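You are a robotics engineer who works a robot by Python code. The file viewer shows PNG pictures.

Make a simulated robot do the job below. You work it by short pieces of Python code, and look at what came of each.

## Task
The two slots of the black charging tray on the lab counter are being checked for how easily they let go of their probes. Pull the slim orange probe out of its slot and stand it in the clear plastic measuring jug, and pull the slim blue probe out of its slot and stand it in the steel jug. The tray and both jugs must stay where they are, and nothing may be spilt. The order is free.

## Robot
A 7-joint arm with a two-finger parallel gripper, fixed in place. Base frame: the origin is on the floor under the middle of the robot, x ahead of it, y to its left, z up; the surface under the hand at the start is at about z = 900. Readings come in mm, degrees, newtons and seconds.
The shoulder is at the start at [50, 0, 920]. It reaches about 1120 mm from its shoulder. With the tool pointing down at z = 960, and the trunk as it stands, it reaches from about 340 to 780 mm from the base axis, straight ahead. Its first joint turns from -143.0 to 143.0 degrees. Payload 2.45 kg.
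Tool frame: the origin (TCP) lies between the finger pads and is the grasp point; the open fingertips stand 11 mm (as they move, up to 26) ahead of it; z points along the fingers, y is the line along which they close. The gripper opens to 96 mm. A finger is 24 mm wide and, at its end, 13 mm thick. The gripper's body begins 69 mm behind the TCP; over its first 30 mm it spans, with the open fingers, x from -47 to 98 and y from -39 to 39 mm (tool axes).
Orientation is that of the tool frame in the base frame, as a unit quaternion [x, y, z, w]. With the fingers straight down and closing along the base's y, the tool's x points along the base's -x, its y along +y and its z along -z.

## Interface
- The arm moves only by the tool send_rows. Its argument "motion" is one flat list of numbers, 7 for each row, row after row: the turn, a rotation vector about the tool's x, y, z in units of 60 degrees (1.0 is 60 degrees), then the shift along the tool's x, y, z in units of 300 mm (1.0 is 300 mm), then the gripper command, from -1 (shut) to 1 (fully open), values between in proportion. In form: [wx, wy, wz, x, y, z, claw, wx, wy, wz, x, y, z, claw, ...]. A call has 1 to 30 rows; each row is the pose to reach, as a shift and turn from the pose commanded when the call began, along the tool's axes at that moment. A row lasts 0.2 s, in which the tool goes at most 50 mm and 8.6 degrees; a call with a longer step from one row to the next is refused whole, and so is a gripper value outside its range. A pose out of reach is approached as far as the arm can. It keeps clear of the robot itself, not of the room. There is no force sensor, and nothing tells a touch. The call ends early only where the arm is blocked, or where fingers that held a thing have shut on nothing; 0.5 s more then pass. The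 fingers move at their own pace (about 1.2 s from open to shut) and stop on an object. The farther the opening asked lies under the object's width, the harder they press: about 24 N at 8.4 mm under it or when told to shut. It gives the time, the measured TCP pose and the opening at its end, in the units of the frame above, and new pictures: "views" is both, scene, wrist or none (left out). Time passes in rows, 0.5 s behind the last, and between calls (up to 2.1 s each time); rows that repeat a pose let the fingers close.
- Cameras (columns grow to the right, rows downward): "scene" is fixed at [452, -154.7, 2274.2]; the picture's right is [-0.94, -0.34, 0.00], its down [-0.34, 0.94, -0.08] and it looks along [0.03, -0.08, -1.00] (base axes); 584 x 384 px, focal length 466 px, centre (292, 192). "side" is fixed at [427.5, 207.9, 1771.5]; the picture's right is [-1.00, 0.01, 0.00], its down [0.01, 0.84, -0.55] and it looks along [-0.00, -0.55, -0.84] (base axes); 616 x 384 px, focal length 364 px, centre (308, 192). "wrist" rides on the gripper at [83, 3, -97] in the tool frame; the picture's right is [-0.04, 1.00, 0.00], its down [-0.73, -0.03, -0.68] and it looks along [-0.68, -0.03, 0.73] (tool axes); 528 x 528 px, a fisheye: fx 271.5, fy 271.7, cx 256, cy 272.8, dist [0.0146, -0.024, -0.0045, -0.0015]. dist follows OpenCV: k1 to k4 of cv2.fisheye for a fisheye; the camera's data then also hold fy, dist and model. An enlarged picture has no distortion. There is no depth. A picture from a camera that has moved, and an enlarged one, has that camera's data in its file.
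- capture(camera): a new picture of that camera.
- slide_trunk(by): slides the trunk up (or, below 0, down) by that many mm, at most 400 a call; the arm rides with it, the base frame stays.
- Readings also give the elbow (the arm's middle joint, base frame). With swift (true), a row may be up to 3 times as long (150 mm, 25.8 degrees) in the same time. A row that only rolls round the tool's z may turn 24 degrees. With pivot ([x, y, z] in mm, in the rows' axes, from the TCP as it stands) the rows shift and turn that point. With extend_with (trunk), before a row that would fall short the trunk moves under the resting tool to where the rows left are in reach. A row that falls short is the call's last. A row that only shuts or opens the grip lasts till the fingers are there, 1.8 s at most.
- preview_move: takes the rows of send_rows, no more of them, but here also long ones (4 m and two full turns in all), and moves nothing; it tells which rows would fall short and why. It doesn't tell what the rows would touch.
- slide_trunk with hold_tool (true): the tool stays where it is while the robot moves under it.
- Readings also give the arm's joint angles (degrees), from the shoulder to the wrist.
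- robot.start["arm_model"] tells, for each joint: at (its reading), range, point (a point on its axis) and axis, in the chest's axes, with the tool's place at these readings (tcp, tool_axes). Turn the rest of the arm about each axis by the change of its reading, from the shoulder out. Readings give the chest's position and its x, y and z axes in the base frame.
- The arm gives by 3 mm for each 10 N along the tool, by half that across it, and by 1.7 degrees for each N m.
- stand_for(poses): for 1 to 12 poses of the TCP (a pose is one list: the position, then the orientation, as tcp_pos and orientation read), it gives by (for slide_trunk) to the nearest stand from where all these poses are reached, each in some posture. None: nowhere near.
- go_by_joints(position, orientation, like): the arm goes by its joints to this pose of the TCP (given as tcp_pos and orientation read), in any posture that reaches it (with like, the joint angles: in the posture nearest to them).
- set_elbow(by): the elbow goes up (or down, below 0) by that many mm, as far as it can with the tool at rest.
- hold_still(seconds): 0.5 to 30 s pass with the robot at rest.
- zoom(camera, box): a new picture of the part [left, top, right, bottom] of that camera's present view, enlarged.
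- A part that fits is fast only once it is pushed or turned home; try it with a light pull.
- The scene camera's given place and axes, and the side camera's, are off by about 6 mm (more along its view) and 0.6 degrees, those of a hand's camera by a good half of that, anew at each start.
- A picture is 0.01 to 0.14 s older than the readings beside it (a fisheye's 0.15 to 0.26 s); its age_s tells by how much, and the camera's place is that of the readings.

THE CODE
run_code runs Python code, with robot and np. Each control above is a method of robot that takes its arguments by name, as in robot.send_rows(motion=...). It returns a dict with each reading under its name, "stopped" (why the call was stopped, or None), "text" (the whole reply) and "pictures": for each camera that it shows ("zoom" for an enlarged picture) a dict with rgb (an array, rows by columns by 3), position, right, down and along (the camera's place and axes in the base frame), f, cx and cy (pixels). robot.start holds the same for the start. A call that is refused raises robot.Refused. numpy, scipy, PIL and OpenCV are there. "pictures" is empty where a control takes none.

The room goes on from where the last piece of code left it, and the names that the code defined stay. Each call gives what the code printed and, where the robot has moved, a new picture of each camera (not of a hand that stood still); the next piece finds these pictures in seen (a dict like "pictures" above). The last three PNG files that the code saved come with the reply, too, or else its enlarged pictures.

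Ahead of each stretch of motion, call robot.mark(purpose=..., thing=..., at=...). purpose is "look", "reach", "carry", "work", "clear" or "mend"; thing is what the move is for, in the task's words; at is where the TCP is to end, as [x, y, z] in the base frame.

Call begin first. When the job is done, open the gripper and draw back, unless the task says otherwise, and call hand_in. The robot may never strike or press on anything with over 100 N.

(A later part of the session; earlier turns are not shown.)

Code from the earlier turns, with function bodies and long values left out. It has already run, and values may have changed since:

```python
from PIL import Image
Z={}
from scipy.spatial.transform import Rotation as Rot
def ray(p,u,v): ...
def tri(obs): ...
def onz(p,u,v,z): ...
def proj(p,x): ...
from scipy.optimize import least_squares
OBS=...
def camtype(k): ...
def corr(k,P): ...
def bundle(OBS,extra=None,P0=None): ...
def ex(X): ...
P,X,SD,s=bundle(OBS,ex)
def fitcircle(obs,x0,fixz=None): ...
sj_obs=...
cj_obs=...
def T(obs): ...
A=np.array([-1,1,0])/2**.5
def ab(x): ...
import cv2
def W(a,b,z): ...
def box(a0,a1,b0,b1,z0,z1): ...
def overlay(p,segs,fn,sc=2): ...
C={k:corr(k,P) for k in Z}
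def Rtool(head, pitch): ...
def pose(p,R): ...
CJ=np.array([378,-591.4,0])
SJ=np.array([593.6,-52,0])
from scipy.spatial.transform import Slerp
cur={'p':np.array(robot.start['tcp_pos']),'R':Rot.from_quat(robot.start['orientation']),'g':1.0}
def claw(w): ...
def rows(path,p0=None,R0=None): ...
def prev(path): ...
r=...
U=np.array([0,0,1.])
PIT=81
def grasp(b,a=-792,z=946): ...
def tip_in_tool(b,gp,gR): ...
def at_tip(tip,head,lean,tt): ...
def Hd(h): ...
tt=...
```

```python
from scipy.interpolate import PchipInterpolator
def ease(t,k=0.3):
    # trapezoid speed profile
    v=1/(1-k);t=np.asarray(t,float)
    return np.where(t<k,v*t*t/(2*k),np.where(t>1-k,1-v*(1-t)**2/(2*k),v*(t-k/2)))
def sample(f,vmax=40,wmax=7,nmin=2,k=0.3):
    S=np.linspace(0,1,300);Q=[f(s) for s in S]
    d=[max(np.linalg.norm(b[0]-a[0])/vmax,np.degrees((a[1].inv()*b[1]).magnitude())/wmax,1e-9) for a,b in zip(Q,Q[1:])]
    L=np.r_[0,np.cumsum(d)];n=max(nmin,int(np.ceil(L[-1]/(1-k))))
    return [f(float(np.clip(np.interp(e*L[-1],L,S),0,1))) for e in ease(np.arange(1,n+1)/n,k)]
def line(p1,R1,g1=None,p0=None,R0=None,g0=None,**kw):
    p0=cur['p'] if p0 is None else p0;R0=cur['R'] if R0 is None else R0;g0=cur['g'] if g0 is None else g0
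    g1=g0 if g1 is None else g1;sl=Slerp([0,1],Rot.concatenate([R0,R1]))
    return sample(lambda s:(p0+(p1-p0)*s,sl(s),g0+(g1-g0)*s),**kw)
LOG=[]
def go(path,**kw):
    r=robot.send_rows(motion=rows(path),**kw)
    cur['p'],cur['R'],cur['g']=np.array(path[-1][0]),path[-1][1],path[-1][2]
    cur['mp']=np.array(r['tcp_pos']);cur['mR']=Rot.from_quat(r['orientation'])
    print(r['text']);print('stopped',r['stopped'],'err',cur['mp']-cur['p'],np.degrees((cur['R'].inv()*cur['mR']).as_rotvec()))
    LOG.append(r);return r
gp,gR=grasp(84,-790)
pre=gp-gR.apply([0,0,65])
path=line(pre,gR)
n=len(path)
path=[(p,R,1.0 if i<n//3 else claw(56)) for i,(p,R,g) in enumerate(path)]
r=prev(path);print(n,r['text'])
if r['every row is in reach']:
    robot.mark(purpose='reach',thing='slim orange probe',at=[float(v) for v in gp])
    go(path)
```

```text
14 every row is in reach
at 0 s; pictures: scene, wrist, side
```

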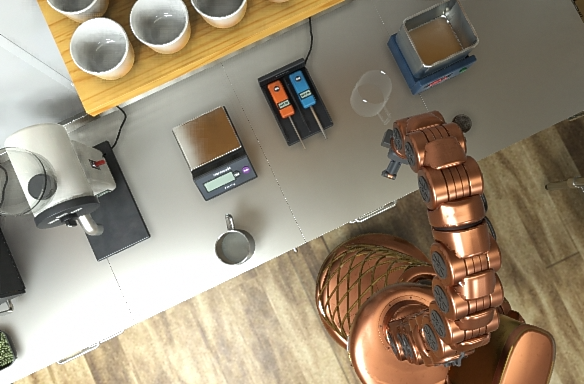

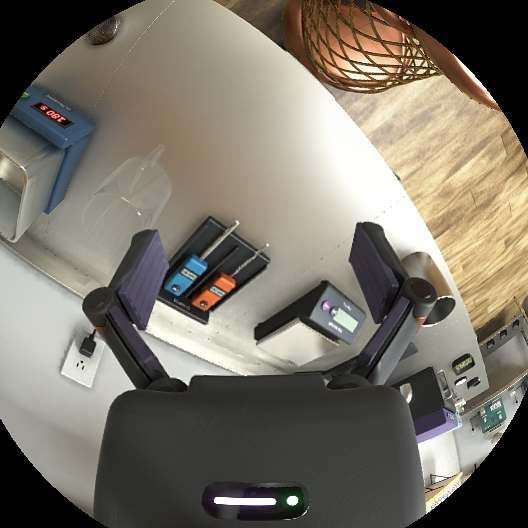

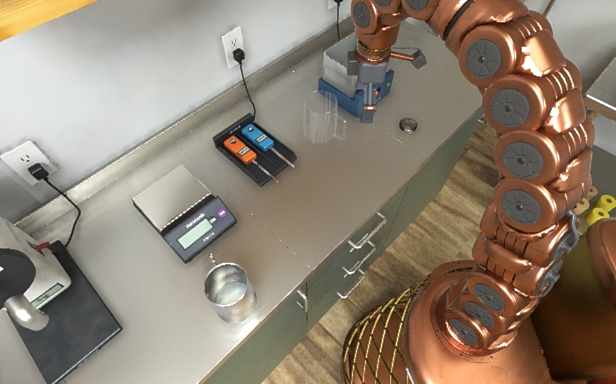

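```python
print(repr(r['every row is in reach']))
def ok(path):
    t=prev(path)['text']
    if not t.startswith('every row is in reach'):print(t);return False
    return True
robot.mark(purpose='reach',thing='slim orange probe',at=[float(v) for v in gp])
go(path)
Z['w2_all']=robot.zoom(camera='wrist',box=[150,60,390,300])['pictures']['zoom']
Z['w2_body']=robot.zoom(camera='wrist',box=[190,130,350,290])['pictures']['zoom']
Z['d2']=robot.zoom(camera='side',box=[190,70,300,180])['pictures']['zoom']
```

```text
''
clock: 3.2
tcp_pos: [612.5, -490.9, 1011.4]
orientation: [0.38, 0.922, -0.028, 0.072]
grip_width: 56.0
joint angles: [42.9, 23.5, -1.2, 0.6, 0.4, 32.8, 4.4]
elbow: [405.2, -314.2, 1250.8]
joints allow a turn about the tool's z of: [170.0, -180.0]
trunk travel left (down, up): [-580.0, 60.0]
chest position: [0.7, -0.6, 1004.0]
chest axes: [[1.0, 0.0, -0.0001], [0.0, 1.0, 0.0001], [0.0001, -0.0001, 1.0]]
stopped None err [1.68 1.13 1.2 ] [-0.21  0.14 -0.19]
at 3 s; pictures: scene, wrist, side, 060_zoom.png, 061_zoom.png, 062_zoom.png
```

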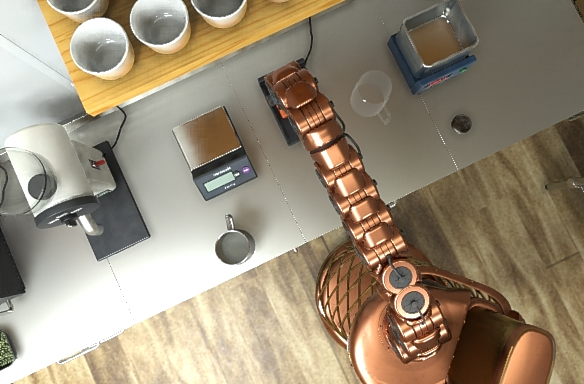

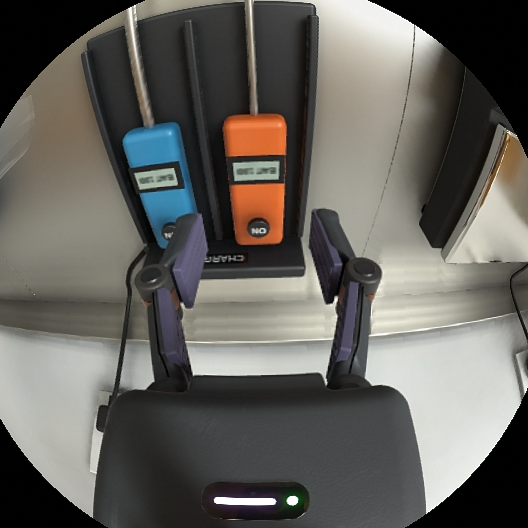

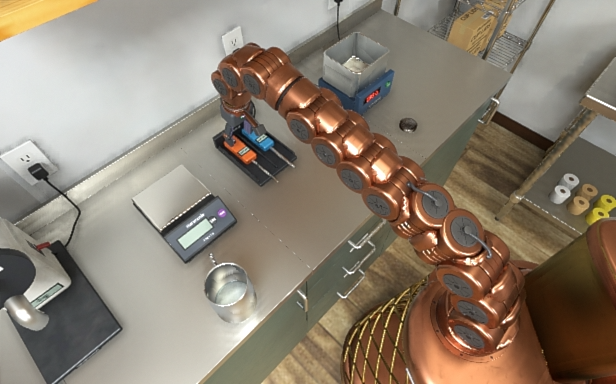

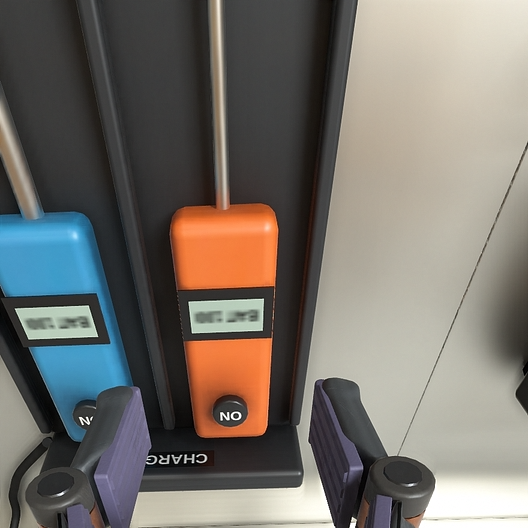

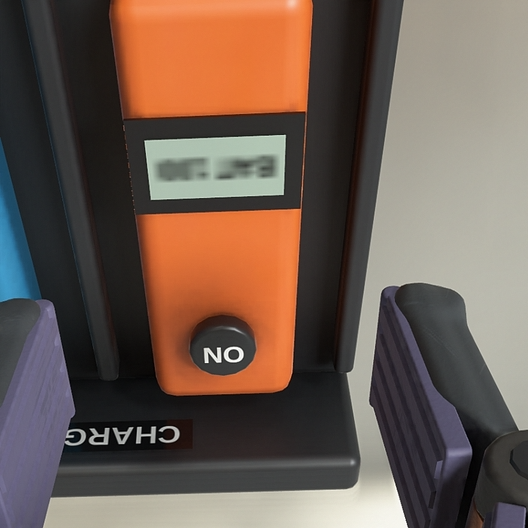

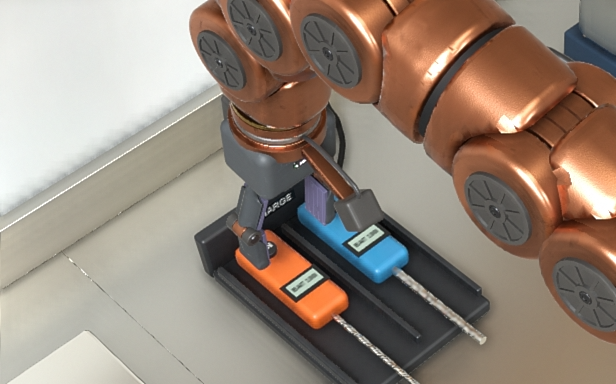

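```python
OBS['o_on']+=[('w2_all',230.5,415.5),('w2_body',223.5,354)]
OBS['o_lcd']+=[('w2_all',226.5,316),('w2_body',216,168),('d2',303,285)]
OBS['b_lcd']+=[('w2_all',57,323),('d2',365,240)]
OBS['o_root']+=[('w2_all',222.5,206)]
OBS['b_root']+=[('w2_all',33,214)]
OBS['o_l1']=[('w2_body',145,140),('w_back',364,243.5),('d_back',340,256),('s_back',299,298)]
OBS['o_l2']=[('w2_body',286,135),('w_back',430.5,283.5),('d_back',289,284.5),('s_back',257,318)]
OBS['o_l3']=[('w2_body',284,195),('w_back',406.5,303),('d_back',324,234),('s_back',289,275)]
OBS['o_l4']=[('w2_body',150,200),('w_back',340,264),('d_back',274,267),('s_back',246,295)]
OBS['pRn']=[('w2_body',385,288),('w2_all',316,381)]
OBS['pRf']=[('w2_body',370,402),('w2_all',308,441)]
OBS['pLn']=[('w2_body',52,302),('w2_all',139,388)]
OBS['pLf']=[('w2_body',75,413),('w2_all',151,446)]
mp2,mR2=cur['mp'].copy(),cur['mR']
_tri=tri
def tri(obs):
    ps=[np.asarray((Z[o[0]] if isinstance(o[0],str) else o[0])['position']) for o in obs]
    if np.ptp(ps,axis=0).max()<3:
        p=Z[obs[0][0]] if isinstance(obs[0][0],str) else obs[0][0]
        o,d=ray(p,*obs[0][1:]);return o+140*d,None
    return _tri(obs)
def ex2(X):
    t={n:mR2.inv().apply(X[n]-mp2) for n in('pRn','pRf','pLn','pLf')}
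    zs=np.array([t[n][2] for n in t])
    return ex(X)+[(t['pRn'][1]-28)/.4,(t['pRf'][1]-28)/.4,(t['pLn'][1]+28)/.4,(t['pLf'][1]+28)/.4,(t['pRn'][0]+t['pRf'][0])/1,(t['pLn'][0]+t['pLf'][0])/1]+list((zs-zs.mean())/.5)
P,X,SD,s=bundle(OBS,ex2,P)
print(P.reshape(3,6),np.sqrt(np.mean(s.fun**2)))
for n in X:print(n,X[n],ab(X[n]),SD[n], mR2.inv().apply(X[n]-mp2) if n[0]=='p' else '')
C={k:corr(k,P) for k in Z}
```

```text
[[ -1.46   4.77 -17.04  -0.05  -0.57   0.35]
 [ -1.23   1.85  -9.73   0.12   0.15   0.63]
 [  1.04   2.76   1.84  -0.2   -0.22   0.3 ]] 5.408652956888887
o_on [ 646.91 -525.51  939.92] [-829.03   85.84  939.92] [0.87 0.95 2.92] 
b_on [ 596.91 -575.29  939.53] [-828.87   15.29  939.53] [0.77 0.98 2.95] 
o_tip [ 509.33 -386.58  920.8 ] [-633.51   86.79  920.8 ] [0.97 0.82 3.06] 
b_tip [ 459.39 -436.4   919.3 ] [-633.42   16.25  919.3 ] [0.87 0.86 3.03] 
o_root [ 586.55 -464.59  919.33] [-743.27   86.24  919.33] [0.86 0.84 3.12] 
b_root [ 536.5  -513.92  920.01] [-742.76   15.96  920.01] [0.62 0.85 2.91] 
o_lcd [ 612.28 -490.08  933.4 ] [-779.49   86.41  933.4 ] [0.78 0.81 2.97] 
b_lcd [ 561.64 -539.72  933.89] [-778.78   15.5   933.89] [0.6  0.85 2.86] 
tare [ 648.24 -266.02  952.73] [-646.48  270.27  952.73] [1.35 0.8  3.17] 
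sc_on [ 669.64 -244.55  953.14] [-646.43  300.58  953.14] [1.43 0.82 3.22] 
sc_fr [ 682.41 -324.32  964.07] [-711.87  253.21  964.07] [1.34 0.87 3.18] 
sc_fl [ 795.19 -212.83  963.5 ] [-712.78  411.79  963.5 ] [1.81 0.93 3.31] 
sc_bl [ 889.45 -307.72  964.89] [-846.52  411.35  964.89] [1.98 1.12 3.32] 
sc_br [ 776.66 -418.82  964.37] [-845.34  253.03  964.37] [1.51 1.09 3.18] 
lcd_bl [ 731.71 -170.82  941.32] [-638.19  396.61  941.32] [1.74 0.95 3.53] 
lcd_tl [ 746.91 -187.11  959.72] [-660.45  395.84  959.72] [1.71 0.89 3.38] 
green [ 148.2  -742.84  961.81] [-630.06 -420.47  961.81] [1.93 8.37 8.55] 
sieve [  89.11 -618.16  904.19] [-500.12 -374.09  904.19] [1.48 2.39 4.53] 
knuckle [ 295.21 -331.92 1253.3 ] [-443.45  -25.95 1253.3 ] [0.74 1.88 3.18] 
ftip [ 294.82 -338.93 1202.75] [-448.13  -31.19 1202.75] [0.78 2.62 2.51] 
o_l1 [ 596.68 -495.41  933.3 ] [-772.22   71.61  933.3 ] [0.77 0.84 3.02] 
o_l2 [ 618.   -474.53  933.99] [-772.54  101.45  933.99] [0.94 0.79 3.08] 
o_l3 [ 605.2  -479.17  964.28] [-766.76   89.11  964.28] [1.56 0.95 3.36] 
o_l4 [ 631.06 -512.09  902.02] [-808.33   84.13  902.02] [1.64 2.   4.03] 
pRn [ 626.27 -464.53  987.41] [-771.31  114.36  987.41] [0.55 0.46 2.65] [12.4  28.34 22.44]
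pRf [ 643.12 -481.75  991.03] [-795.4   114.11  991.03] [0.62 0.5  2.64] [-11.96  28.01  22.57]
pLn [ 586.24 -504.71  987.19] [-771.42   57.65  987.19] [0.47 0.56 2.64] [ 12.52 -28.38  22.46]
pLf [ 603.1  -521.63  990.91] [-795.3    57.61  990.91] [0.5  0.65 2.63] [-11.66 -28.49  22.47]
at 3 s; pictures: none, as the robot has not moved
```

```python
OBS['o_l1']=[('w2_body',145,140),('w_back',364,243.5),('d_back',340.5,251),('s_back',299,298)]
OBS['o_l3']=[('w2_body',284,195),('w_back',406.5,303),('d_back',274,267),('s_back',246,295)]
OBS['o_l4']=[('w2_body',150,200),('w_back',340,264),('d_back',324,234),('s_back',289,275)]
P,X,SD,s=bundle(OBS,ex2)
print(P.reshape(3,6),np.sqrt(np.mean(s.fun**2)))
for n in X:print(n,X[n],ab(X[n]),SD[n], mR2.inv().apply(X[n]-mp2) if n[0]=='p' else '')
C={k:corr(k,P) for k in Z}
print('steel rim',fitcircle(sj_obs,[600,-50,1020,48]))
print('clear rim',fitcircle(cj_obs,[350,-650,1040,48]))
cb_obs={'s_cj':[(179,205),(265,292),(265,120),(351,205)],'d_cj':[(212,270),(295,331),(295,210)],'w_cj':[(471,300),(355,197),(297,260),(400,361)]}
print('clear base',fitcircle(cb_obs,[350,-650,900,48]))
```

```text
[[  0.37   2.14 -17.33  -0.13  -0.62   0.18]
 [  0.54   1.83  -9.44   0.12   0.07   0.41]
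 [  1.68   2.1    3.78  -0.12  -0.4    0.02]] 1.0348168511386986
o_on [ 647.69 -526.51  937.7 ] [-830.28   85.69  937.7 ] [0.86 0.96 2.93] 
b_on [ 597.78 -576.38  937.69] [-830.26   15.13  937.69] [0.76 1.   2.94] 
o_tip [ 509.4  -387.77  918.65] [-634.4    86.01  918.65] [0.93 0.81 3.07] 
b_tip [ 459.54 -437.64  917.54] [-634.4    15.48  917.54] [0.85 0.86 3.03] 
o_root [ 587.04 -465.62  917.09] [-744.34   85.86  917.09] [0.84 0.85 3.12] 
b_root [ 536.9  -515.03  918.25] [-743.83   15.47  918.25] [0.61 0.86 2.9 ] 
o_lcd [ 612.89 -491.06  931.2 ] [-780.61   86.14  931.2 ] [0.77 0.83 2.98] 
b_lcd [ 562.26 -540.82  932.09] [-780.     15.16  932.09] [0.6  0.86 2.86] 
tare [ 648.37 -266.84  949.52] [-647.15  269.78  949.52] [1.3  0.8  3.19] 
sc_on [ 669.81 -245.3   949.71] [-647.09  300.17  949.71] [1.38 0.82 3.25] 
sc_fr [ 682.9  -325.08  960.82] [-712.75  253.01  960.82] [1.31 0.86 3.2 ] 
sc_fl [ 795.74 -213.21  959.68] [-713.44  411.91  959.68] [1.76 0.92 3.34] 
sc_bl [ 890.58 -307.99  961.24] [-847.52  411.96  961.24] [1.95 1.08 3.34] 
sc_br [ 777.73 -419.51  961.19] [-846.58  253.3   961.19] [1.5  1.08 3.2 ] 
lcd_bl [ 732.05 -171.32  937.13] [-638.78  396.49  937.13] [1.69 0.94 3.56] 
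lcd_tl [ 747.32 -187.59  955.67] [-661.08  395.79  955.67] [1.66 0.88 3.41] 
green [ 148.48 -747.28  959.06] [-633.4  -423.42  959.06] [1.96 8.78 8.85] 
sieve [  89.61 -620.31  903.49] [-501.98 -375.26  903.49] [1.45 2.38 4.47] 
knuckle [ 294.84 -334.18 1251.72] [-444.79  -27.82 1251.72] [0.72 1.74 3.12] 
ftip [ 294.79 -339.26 1202.99] [-448.34  -31.44 1202.99] [0.78 2.6  2.5 ] 
o_l1 [ 596.91 -496.23  931.97] [-772.97   71.19  931.97] [0.72 0.84 2.97] 
o_l2 [ 618.63 -475.49  931.69] [-773.66  101.22  931.69] [0.93 0.81 3.08] 
o_l3 [ 627.75 -485.1   933.11] [-786.91  100.87  933.11] [0.94 0.85 3.05] 
o_l4 [ 606.18 -506.11  933.12] [-786.51   70.76  933.12] [0.77 0.92 2.99] 
pRn [ 626.42 -464.85  986.2 ] [-771.64  114.25  986.2 ] [0.54 0.46 2.59] [12.27 28.22 23.68]
pRf [ 643.14 -481.89  989.8 ] [-795.52  114.02  989.8 ] [0.6  0.49 2.58] [-11.88  27.91  23.8 ]
pLn [ 586.74 -504.97  986.06] [-771.96   57.82  986.06] [0.46 0.54 2.59] [ 12.16 -28.21  23.66]
pLf [ 603.51 -521.73  989.77] [-795.67   57.83  989.77] [0.48 0.61 2.57] [-11.84 -28.28  23.65]
steel rim (array([ 600.13,  -49.52, 1024.3 ,   47.26]), np.float64(1.5407225616345457))
clear rim (array([ 379.53, -595.39, 1028.08,   48.35]), np.float64(1.6846446027516109))
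clear base (array([ 381.11, -595.47,  895.54,   51.44]), np.float64(1.1323622415391625))
at 3 s; pictures: none, as the robot has not moved
```

```python
r=robot.zoom(camera='wrist',box=[190,130,350,290]);Z['w3_body']=r['pictures']['zoom'];print(r['text'])
print(Z['w3_body']['position'],Z['w2_body']['position'],Z['w3_body']['along'],Z['w2_body']['along'])
Z['w2_top']=robot.zoom(camera='wrist',box=[170,0,340,170])['pictures']['zoom']
Z['d3']=robot.zoom(camera='side',box=[212,104,276,168])['pictures']['zoom']
```

```text
2.89 times; it has an f, cx and cy of its own
[ 543.7 -420.8 1093.2] [ 543.7 -420.8 1093.2] [ 0.54 -0.57 -0.62] [ 0.54 -0.57 -0.62]
at 3 s; pictures: 064_zoom.png, 065_zoom.png, 066_zoom.png
```

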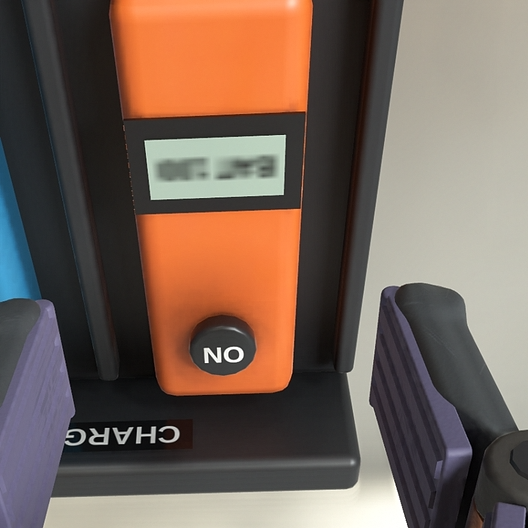

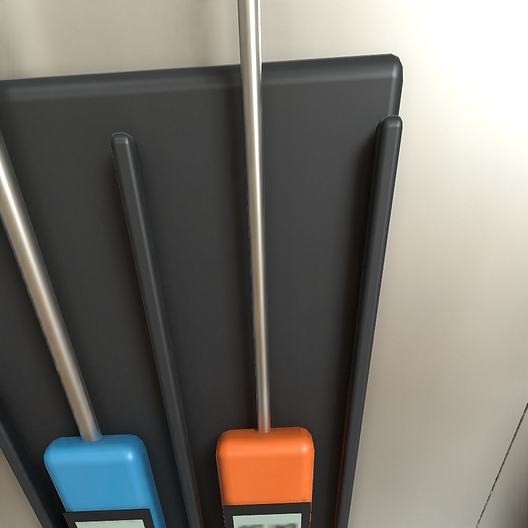

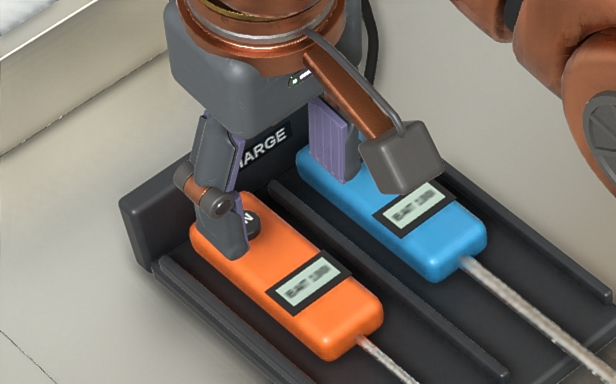

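```python
OBS['pLn']+=[('d3',344,182.5)];OBS['pLf']+=[('d3',313,158)]
OBS['o_lcd']+=[('d3',307,284)];OBS['b_lcd']+=[('d3',414,205)]
OBS['o_root']+=[('w2_top',264,428)];OBS['b_root']+=[('w2_top',91,435)]
OBS['rail_tip']=[('w2_top',121,143),('w_back',499,32),('d_back',504,349),('s_tray',348,290)]
VIEW=lambda k:{'w_':0,'w2':1,'w3':1}.get(k[:2],VX.get(k[:2]))
VX={}
def corr(k,P):
    p=Z[k];c=P[6*camtype(k):6*camtype(k)+6]
    R=np.stack([p['right'],p['down'],p['along']],1)
    R2=R@Rot.from_rotvec(np.radians(c[3:])).as_matrix();pos=p['position']+R@c[:3]
    if k[0]=='w' and VIEW(k) is not None and len(P)>=24+6*VIEW(k):
        i=VIEW(k);e=P[18+6*i:24+6*i];E=Rot.from_rotvec(np.radians(e[3:])).as_matrix()
        pos=TP[i][0]+e[:3]+E@(pos-TP[i][0]);R2=E@R2
    q=dict(p);q['position']=pos;q['right'],q['down'],q['along']=R2.T
    return q
TP=[(np.array(robot.start['tcp_pos']),Rot.from_quat(robot.start['orientation'])),(mp2,mR2)]
def tpose(i,P):
    e=P[18+6*i:24+6*i];return TP[i][0]+e[:3],Rot.from_rotvec(np.radians(e[3:]))*TP[i][1]
def bundle(OBS,extra):
    names=list(OBS);nP=18+6*len(TP)
    X0=[X[n] if n in X else tri(OBS[n])[0] for n in names]
    keys=sorted({o[0] for n in names for o in OBS[n]})
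    def res(x):
        P=x[:nP];X=dict(zip(names,x[nP:].reshape(-1,3)));r=[]
        C={k:corr(k,P) for k in keys}
        for n in names:
            w=3 if n in('o_root','b_root','sieve','rail_tip') else 1.2
            for k,u,v in OBS[n]: r+=list((proj(C[k],X[n])-[u,v])/w)
        r+=list(P/np.array([4,4,8,.4,.4,.4]*2+[2,2,4,.22,.22,.22]+[.8,.8,.8,.15,.15,.15]*len(TP)))
        r+=[(X['knuckle'][0]-294.8)/1.5,(X['ftip'][0]-294.8)/1.5,(X['ftip'][1]-(-397.3+58))/4,(X['ftip'][2]-1203)/3]
        return np.array(r+extra(X,P))
    s=least_squares(res,np.r_[np.zeros(nP),np.ravel(X0)],loss='soft_l1',f_scale=2)
    sd=np.sqrt(np.diag(np.linalg.inv(s.jac.T@s.jac)))
    return s.x[:nP],dict(zip(names,s.x[nP:].reshape(-1,3))),dict(zip(names,sd[nP:].reshape(-1,3))),s
def ex3(X,P):
    p,R=tpose(1,P)
    t={n:R.inv().apply(X[n]-p) for n in('pRn','pRf','pLn','pLf')}
    zs=np.array([t[n][2] for n in t]);zl=np.array([X[n][2] for n in('o_l1','o_l2','o_l3','o_l4','o_lcd','b_lcd')])
    return ex(X)+[(t['pRn'][1]-28)/.4,(t['pRf'][1]-28)/.4,(t['pLn'][1]+28)/.4,(t['pLf'][1]+28)/.4,(t['pRn'][0]+t['pRf'][0])/1,(t['pLn'][0]+t['pLf'][0])/1]+list((zs-zs.mean())/.5)+list((zl-zl.mean())/.3)+[(zs.mean()-22.5)/1.5]
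P,X,SD,s=bundle(OBS,ex3)
print(P.reshape(-1,6),np.sqrt(np.mean(s.fun**2)))
p_,R_=tpose(1,P)
for n in X:
    if n[0] in 'obpr':print(n,ab(X[n]),SD[n], R_.inv().apply(X[n]-p_))
C={k:corr(k,P) for k in Z}
for n in OBS:
    for k,u,v in OBS[n]:
        e=proj(C[k],X[n])-[u,v]
        if np.abs(e).max()>2.5:print('  res',n,k,e)
print('steel rim',fitcircle(sj_obs,[600,-50,1020,48]))
print('clear rim',fitcircle(cj_obs,[350,-650,1040,48]))
print('clear base',fitcircle(cb_obs,[350,-650,900,48]))
```

```text
[[  0.2    1.72 -12.21  -0.14  -0.56  -0.  ]
 [  2.18   1.17  -4.6    0.12  -0.01   0.32]
 [  1.15   2.94   3.92   0.04  -0.17   0.02]
 [  0.51  -0.61   0.13  -0.05  -0.05  -0.03]
 [ -0.54   0.46  -0.22   0.06   0.1   -0.04]] 0.9543852025313115
o_on [-828.64   85.82  938.6 ] [1.26 1.18 2.07] [-37.52  -0.46  79.21]
b_on [-828.86   15.52  938.5 ] [1.17 1.23 2.1 ] [-37.53 -70.76  79.13]
o_tip [-633.56   85.69  920.11] [1.16 1.04 2.24] [158.11  -0.03  67.82]
b_tip [-633.78   15.5   918.83] [1.08 1.07 2.27] [158.27 -70.22  68.9 ]
o_root [-743.27   85.95  918.24] [1.46 1.37 3.41] [49.96 -0.12 86.35]
b_root [-742.87   15.73  919.02] [1.13 1.55 2.88] [ 50.42 -70.33  85.3 ]
o_lcd [-778.9    86.19  932.89] [1.13 1.05 2.01] [12.52  0.05 77.29]
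b_lcd [-778.84   15.44  933.09] [1.02 1.12 2.  ] [ 12.73 -70.7   76.86]
o_l1 [-771.73   71.32  933.06] [1.09 1.05 2.01] [ 19.62 -14.8   75.99]
o_l2 [-772.22  101.15  933.04] [1.18 1.02 2.02] [19.06 15.04 76.18]
o_l3 [-786.1   100.98  933.22] [1.21 1.05 2.02] [ 5.3  14.82 78.1 ]
o_l4 [-785.81   70.91  933.2 ] [1.13 1.09 2.02] [  5.68 -15.24  77.98]
pRn [-770.88  114.11  986.7 ] [0.92 0.85 1.6 ] [12.18 28.14 22.98]
pRf [-794.63  113.91  990.24] [0.95 0.88 1.59] [-11.83  27.88  23.08]
pLn [-771.34   57.85  986.63] [0.89 0.88 1.6 ] [ 11.89 -28.12  22.94]
pLf [-794.72   57.95  990.21] [0.9  0.91 1.59] [-11.76 -28.09  22.95]
rail_tip [-675.4    51.31  920.45] [1.06 1.05 2.23] [116.8  -34.54  73.74]
  res o_root d_tray [-3.11 -0.61]
  res o_root w_tray [-2.79  0.82]
  res b_root d_tray [-2.96 -0.82]
  res o_l1 s_back [ 6.97 -2.54]
  res o_l2 d_back [ 3.5  -1.28]
  res o_l2 s_back [-6.19  2.11]
  res o_l3 s_back [-6.86 -0.1 ]
  res o_l4 d_back [-2.56  0.55]
  res o_l4 s_back [ 5.53 -5.24]
  res pLn d3 [1.68 4.77]
  res rail_tip s_tray [-0.97  2.92]
steel rim (array([ 597.83,  -50.59, 1026.28,   46.93]), np.float64(1.339061753947071))
clear rim (array([ 380.08, -594.98, 1028.13,   48.15]), np.float64(1.6168112459081172))
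clear base (array([ 381.45, -595.  ,  896.03,   51.25]), np.float64(1.2614107354561526))
at 3 s; pictures: none, as the robot has not moved
```

```python
for n in('o_l1','o_l2','o_l3','o_l4'):OBS[n]=[o for o in OBS[n] if o[0]!='s_back']
P,X,SD,s=bundle(OBS,ex3)
print(P.reshape(-1,6),np.sqrt(np.mean(s.fun**2)))
p_,R_=tpose(1,P);print(ab(p_),ab(cur['p']))
for n in X:
    if n[0] in 'obpr':print(n,ab(X[n]),SD[n], R_.inv().apply(X[n]-p_))
C={k:corr(k,P) for k in Z}
bo=ab(X['o_lcd'])[1];bb=ab(X['b_lcd'])[1];bm=(bo+bb)/2;zt=X['o_lcd'][2]-0.7
segs=box(-851,-743,bo-19,bo+19,zt-24,zt)+box(-851,-743,bb-19,bb+19,zt-24,zt)
for b in(bm,2*bo-bm,2*bb-bm):segs+=box(-856,-673,b-2.5,b+2.5,zt-24,zt-14)
for k in('w2_top','d_back','w2_all'):overlay(C[k],segs,k+'.png')
```

```text
[[  0.37   1.64 -11.78  -0.15  -0.57   0.01]
 [  2.11   1.28  -4.75   0.12  -0.01   0.32]
 [  1.13   3.     3.8    0.06  -0.17   0.04]
 [  0.44  -0.65   0.07  -0.05  -0.05  -0.03]
 [ -0.5    0.49  -0.15   0.07   0.1   -0.04]] 0.6217618309075436
[-779.52   85.98 1011.25] [-779.83   84.   1010.2 ]
o_on [-828.74   85.86  938.39] [1.26 1.2  2.08] [-37.58  -0.47  79.49]
b_on [-828.91   15.52  938.17] [1.16 1.24 2.1 ] [-37.54 -70.81  79.51]
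o_tip [-633.58   85.78  919.75] [1.15 1.05 2.25] [158.15  -0.02  68.28]
b_tip [-633.83   15.55  918.41] [1.08 1.08 2.27] [158.28 -70.26  69.41]
o_root [-743.32   86.02  917.9 ] [1.45 1.37 3.41] [49.96 -0.11 86.77]
b_root [-742.85   15.69  918.8 ] [1.13 1.55 2.88] [ 50.47 -70.44  85.59]
o_lcd [-779.12   86.24  932.41] [1.12 1.05 2.01] [12.37  0.04 77.86]
b_lcd [-778.98   15.42  932.62] [1.01 1.13 2.  ] [ 12.66 -70.78  77.41]
o_l1 [-772.01   71.15  932.55] [1.09 1.06 2.01] [ 19.41 -15.03  76.6 ]
o_l2 [-772.51  101.47  932.47] [1.17 1.03 2.02] [18.86 15.29 76.86]
o_l3 [-786.57  101.26  932.62] [1.2  1.06 2.02] [ 4.94 15.03 78.84]
o_l4 [-786.18   70.72  932.68] [1.13 1.1  2.02] [  5.39 -15.5   78.62]
pRn [-770.88  114.18  986.78] [0.91 0.86 1.6 ] [12.19 28.16 22.96]
pRf [-794.64  113.98  990.33] [0.95 0.88 1.59] [-11.84  27.89  23.07]
pLn [-771.32   57.88  986.7 ] [0.88 0.89 1.59] [ 11.91 -28.14  22.94]
pLf [-794.7    57.99  990.27] [0.9  0.92 1.59] [-11.75 -28.1   22.95]
rail_tip [-675.27   51.32  920.28] [1.06 1.05 2.22] [116.94 -34.6   73.97]
at 3 s; pictures: w2_top.png, d_back.png, w2_all.png
```

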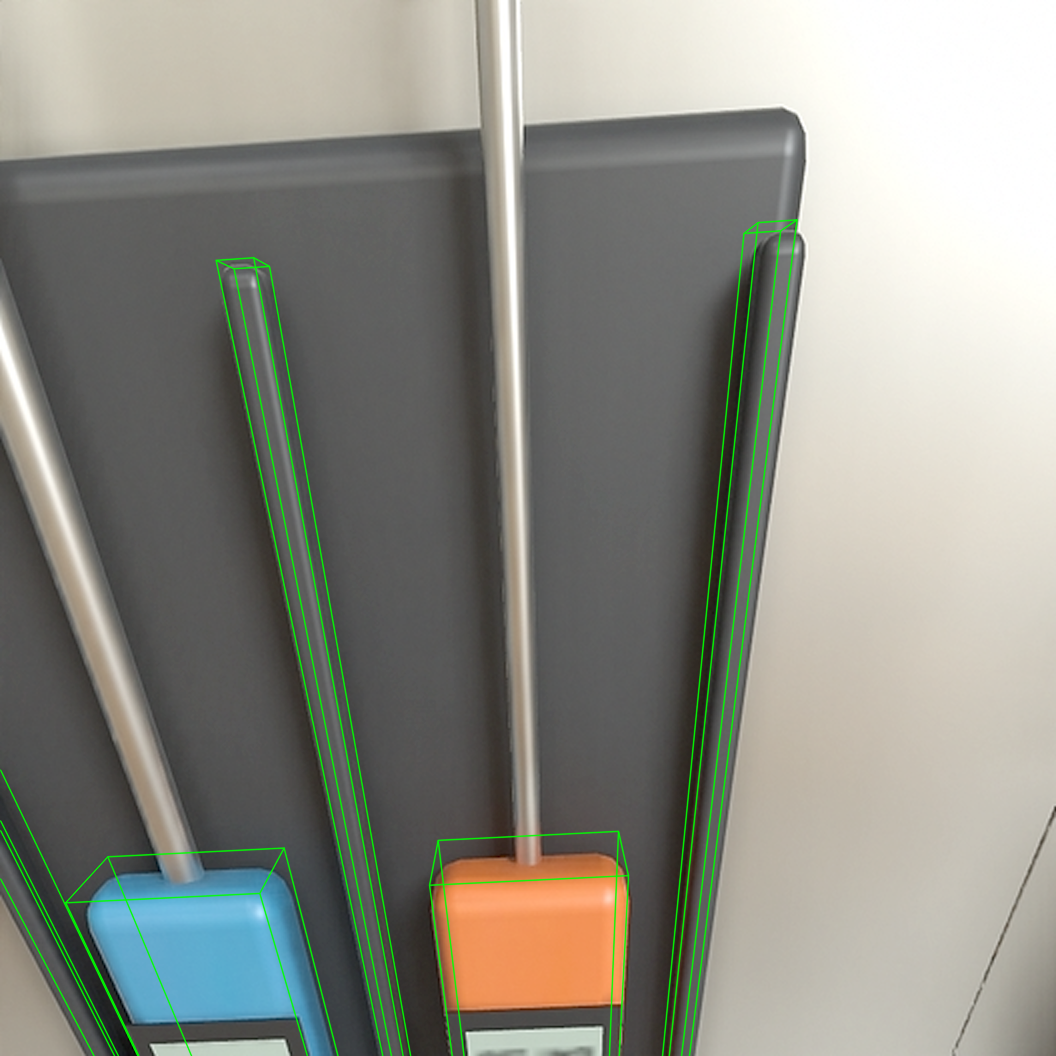

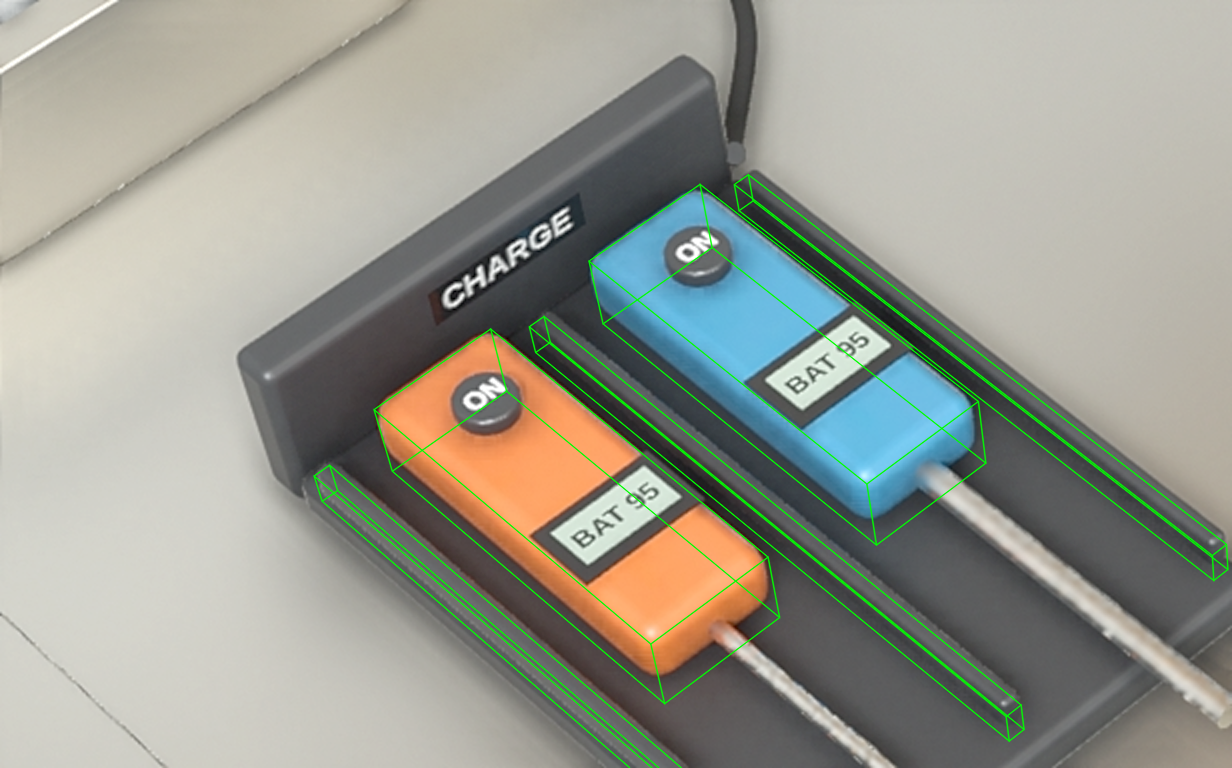

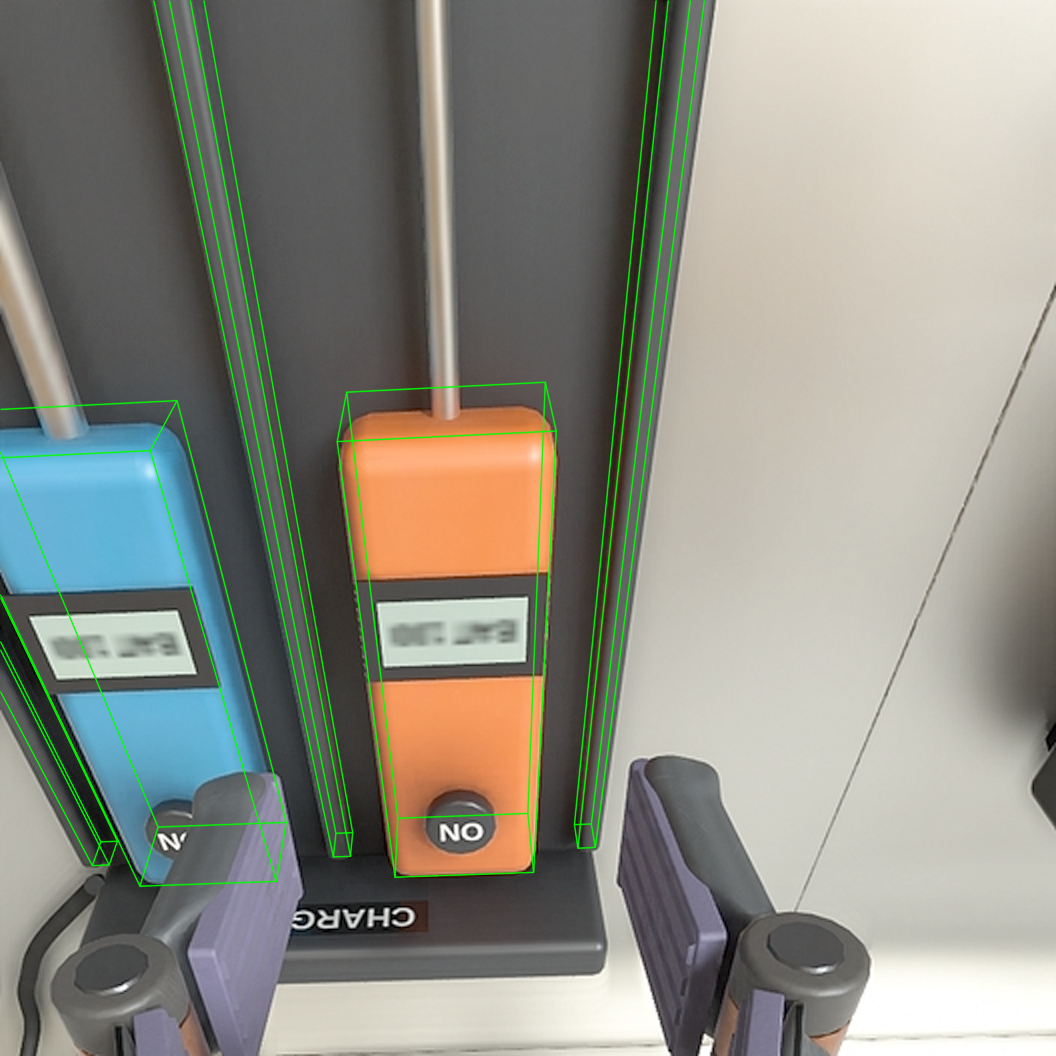

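```python
gp,gR=grasp(84.7,-790,947)
path=line(gp,gR,vmax=18)
if ok(path):
    go(path)
    Z['w4_all']=robot.zoom(camera='wrist',box=[150,100,370,320])['pictures']['zoom']
    Z['d4']=robot.zoom(camera='side',box=[207,116,271,180])['pictures']['zoom']
    print(ab(cur['mp']))
```

```text
clock: 4.6
tcp_pos: [619.0, -500.4, 949.1]
orientation: [0.381, 0.921, -0.028, 0.072]
grip_width: 56.0
joint angles: [42.5, 24.4, -0.9, 2.2, 0.1, 29.7, 4.2]
elbow: [413.9, -318.7, 1219.8]
joints allow a turn about the tool's z of: [170.0, -180.0]
trunk travel left (down, up): [-580.0, 60.0]
chest position: [0.5, -0.4, 1004.0]
chest axes: [[1.0, 0.0, 0.0002], [0.0, 1.0, -0.0001], [-0.0002, 0.0001, 1.0]]
stopped None err [ 0.49 -1.68  2.1 ] [-0.2   0.14 -0.04]
[-791.54   83.86  949.1 ]
at 5 s; pictures: scene, wrist, side, 069_zoom.png, 070_zoom.png
```

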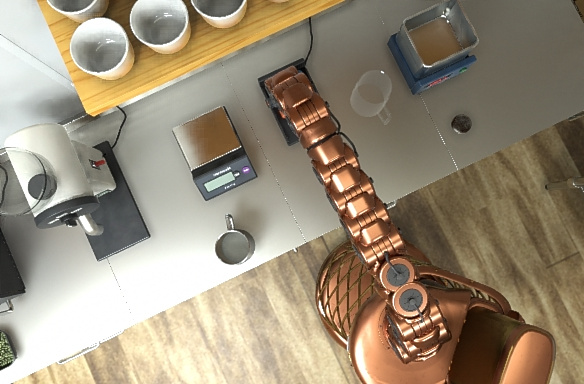

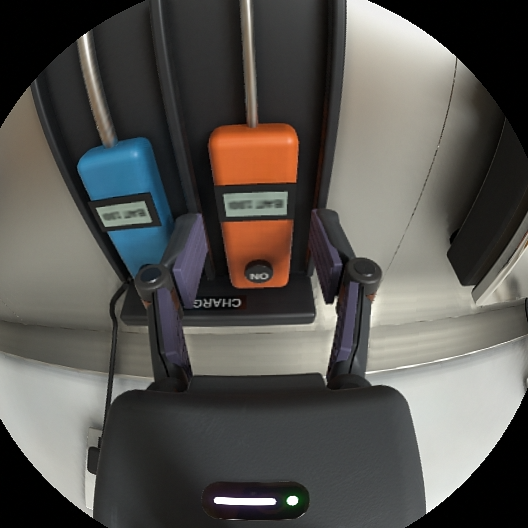

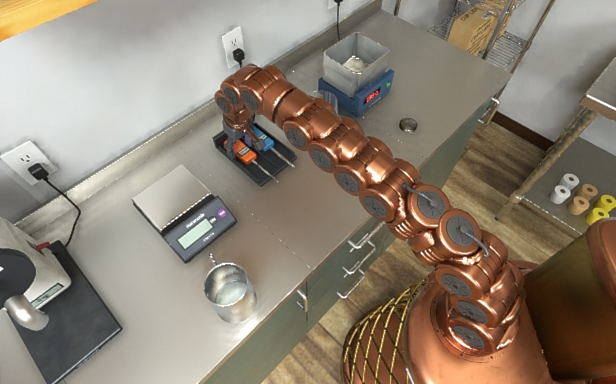

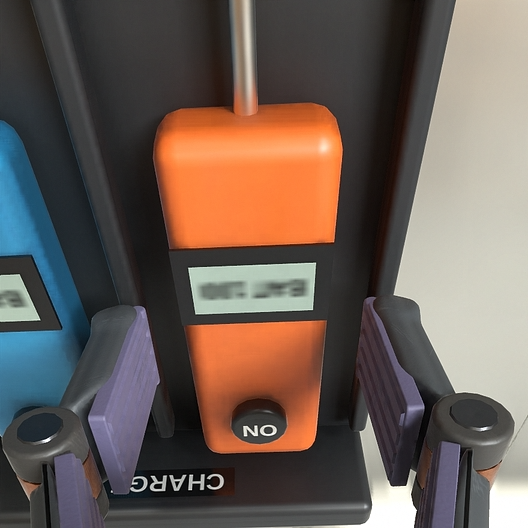

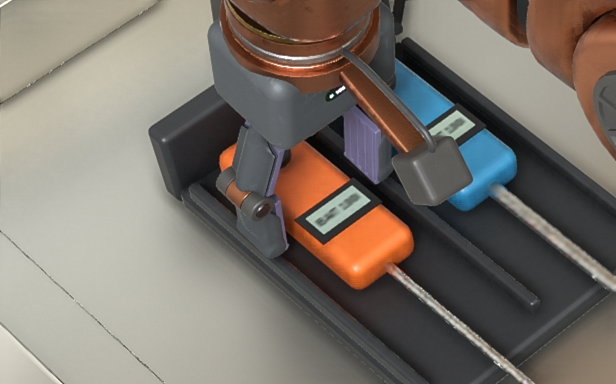

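```python
TP.append((cur['mp'].copy(),cur['mR']));VX['w4']=2
OBS['o_l1']+=[('w4_all',188,267.5)];OBS['o_l2']+=[('w4_all',316,262.5)];OBS['o_l3']+=[('w4_all',313,310.5)];OBS['o_l4']+=[('w4_all',196,315)]
OBS['o_on']+=[('w4_all',259.5,430.5)];OBS['o_root']+=[('w4_all',246,110)]
P,X,SD,s=bundle(OBS,ex3)
print(P.reshape(-1,6),np.sqrt(np.mean(s.fun**2)))
p_,R_=tpose(2,P);print(ab(p_),ab(cur['p']))
for n in X:
    if n[0] in 'obr':print(n,ab(X[n]),SD[n], R_.inv().apply(X[n]-p_))
C={k:corr(k,P) for k in Z}
for x in(12,-12):
    w=p_+R_.apply([x,-28,23]);print(ab(w),proj(C['d4'],w))
```

```text
[[ -0.44   1.71 -12.13  -0.17  -0.52   0.02]
 [  1.47   1.14  -5.39   0.04   0.08   0.23]
 [  1.19   3.3    4.09   0.24  -0.19   0.07]
 [  0.18  -0.68  -0.26  -0.02   0.01  -0.04]
 [ -1.02   0.42  -2.12   0.07   0.16  -0.  ]
 [  0.9    0.05   3.59   0.01  -0.03  -0.06]] 0.6984103454170658
[-792.14   84.54  952.69] [-790.    84.7  947. ]
o_on [-829.04   85.44  934.99] [1.15 1.04 2.33] [-33.73   0.83  23.18]
b_on [-829.11   14.86  935.04] [1.07 1.1  2.35] [-33.84 -69.75  22.89]
o_tip [-633.12   85.34  917.22] [1.09 0.95 2.41] [162.59   0.68  10.51]
b_tip [-633.36   14.96  915.95] [1.03 0.99 2.44] [162.52 -69.7   11.53]
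o_root [-743.62   85.61  914.99] [1.27 1.18 3.62] [53.75  0.93 29.76]
b_root [-742.55   14.98  916.1 ] [1.06 1.47 3.08] [ 54.6  -69.69  28.24]
o_lcd [-779.13   85.77  929.35] [1.02 0.9  2.26] [16.45  1.15 21.06]
b_lcd [-779.     14.73  929.59] [0.92 1.   2.25] [ 16.51 -69.89  20.54]
o_l1 [-772.02   70.57  929.52] [0.97 0.91 2.26] [ 23.44 -14.05  19.74]
o_l2 [-772.41  100.93  929.39] [1.06 0.86 2.27] [23.1  16.31 20.03]
o_l3 [-786.53  100.79  929.53] [1.09 0.89 2.27] [ 9.12 16.17 22.07]
o_l4 [-786.28   70.33  929.6 ] [1.01 0.95 2.26] [  9.35 -14.29  21.86]
rail_tip [-674.74   50.73  917.87] [1.   0.94 2.45] [121.35 -33.92  16.16]
[-783.83   56.63  928.01] [375.57 176.09]
[-807.55   56.62  931.71] [344.14 146.35]
at 5 s; pictures: none, as the robot has not moved
```

```python
Z['w5_all']=robot.zoom(camera='wrist',box=[150,100,370,320])['pictures']['zoom']
print({a:b for a,b in Z['w5_all'].items() if a!='rgb'});print({a:b for a,b in Z['w4_all'].items() if a!='rgb'})
def crop(k,box,fn,sc=4):
    im=Z[k]['rgb'][box[1]:box[3],box[0]:box[2]]
    im=cv2.resize(im,None,fx=sc,fy=sc,interpolation=cv2.INTER_CUBIC);im=(255*(im/255.)**0.7).astype(np.uint8)
    if fn:Image.fromarray(im).save(fn)
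    return im
Image.fromarray(np.hstack([crop('w4_all',[150,230,390,470],None,3),crop('w5_all',[150,230,390,470],None,3)])).save('a.png')
crop('d4',[200,90,420,280],'b.png',5)
crop('d3',[170,90,390,280],'c.png',5)
for i,k in((1,'d3'),(2,'d4')):
  for x in(12,-12):
    for y in(-28,28):
      w=TP[i][0]+TP[i][1].apply([x,y,23]);print(k,x,y,ab(w),proj(C[k],w))
```

```text
{'position': array([ 551. , -429.5, 1031.9]), 'right': array([0.73, 0.68, 0.01]), 'down': array([ 0.42, -0.46,  0.78]), 'along': array([ 0.54, -0.57, -0.62]), 'f': 522.6, 'cx': 252.7, 'cy': 423.5, 'age_s': 0.234}
{'position': array([ 551. , -429.5, 1031.9]), 'right': array([0.73, 0.68, 0.01]), 'down': array([ 0.42, -0.46,  0.78]), 'along': array([ 0.54, -0.57, -0.62]), 'f': 522.6, 'cx': 252.7, 'cy': 423.5, 'age_s': 0.234}
d3 12 -28 [-772.01   58.03  986.74] [343.11 182.91]
d3 12 28 [-771.8   114.03  986.91] [252.79 246.7 ]
d3 -12 -28 [-795.73   58.11  990.44] [309.94 152.12]
d3 -12 28 [-795.51  114.11  990.61] [219.43 214.88]
d4 12 -28 [-783.25   55.93  924.43] [378.3  180.57]
d4 12 28 [-783.19  111.93  924.62] [292.65 242.24]
d4 -12 -28 [-806.97   55.95  928.13] [346.9  150.92]
d4 -12 28 [-806.9   111.95  928.32] [261.08 211.64]
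at 5 s; pictures: a.png, b.png, c.png
```

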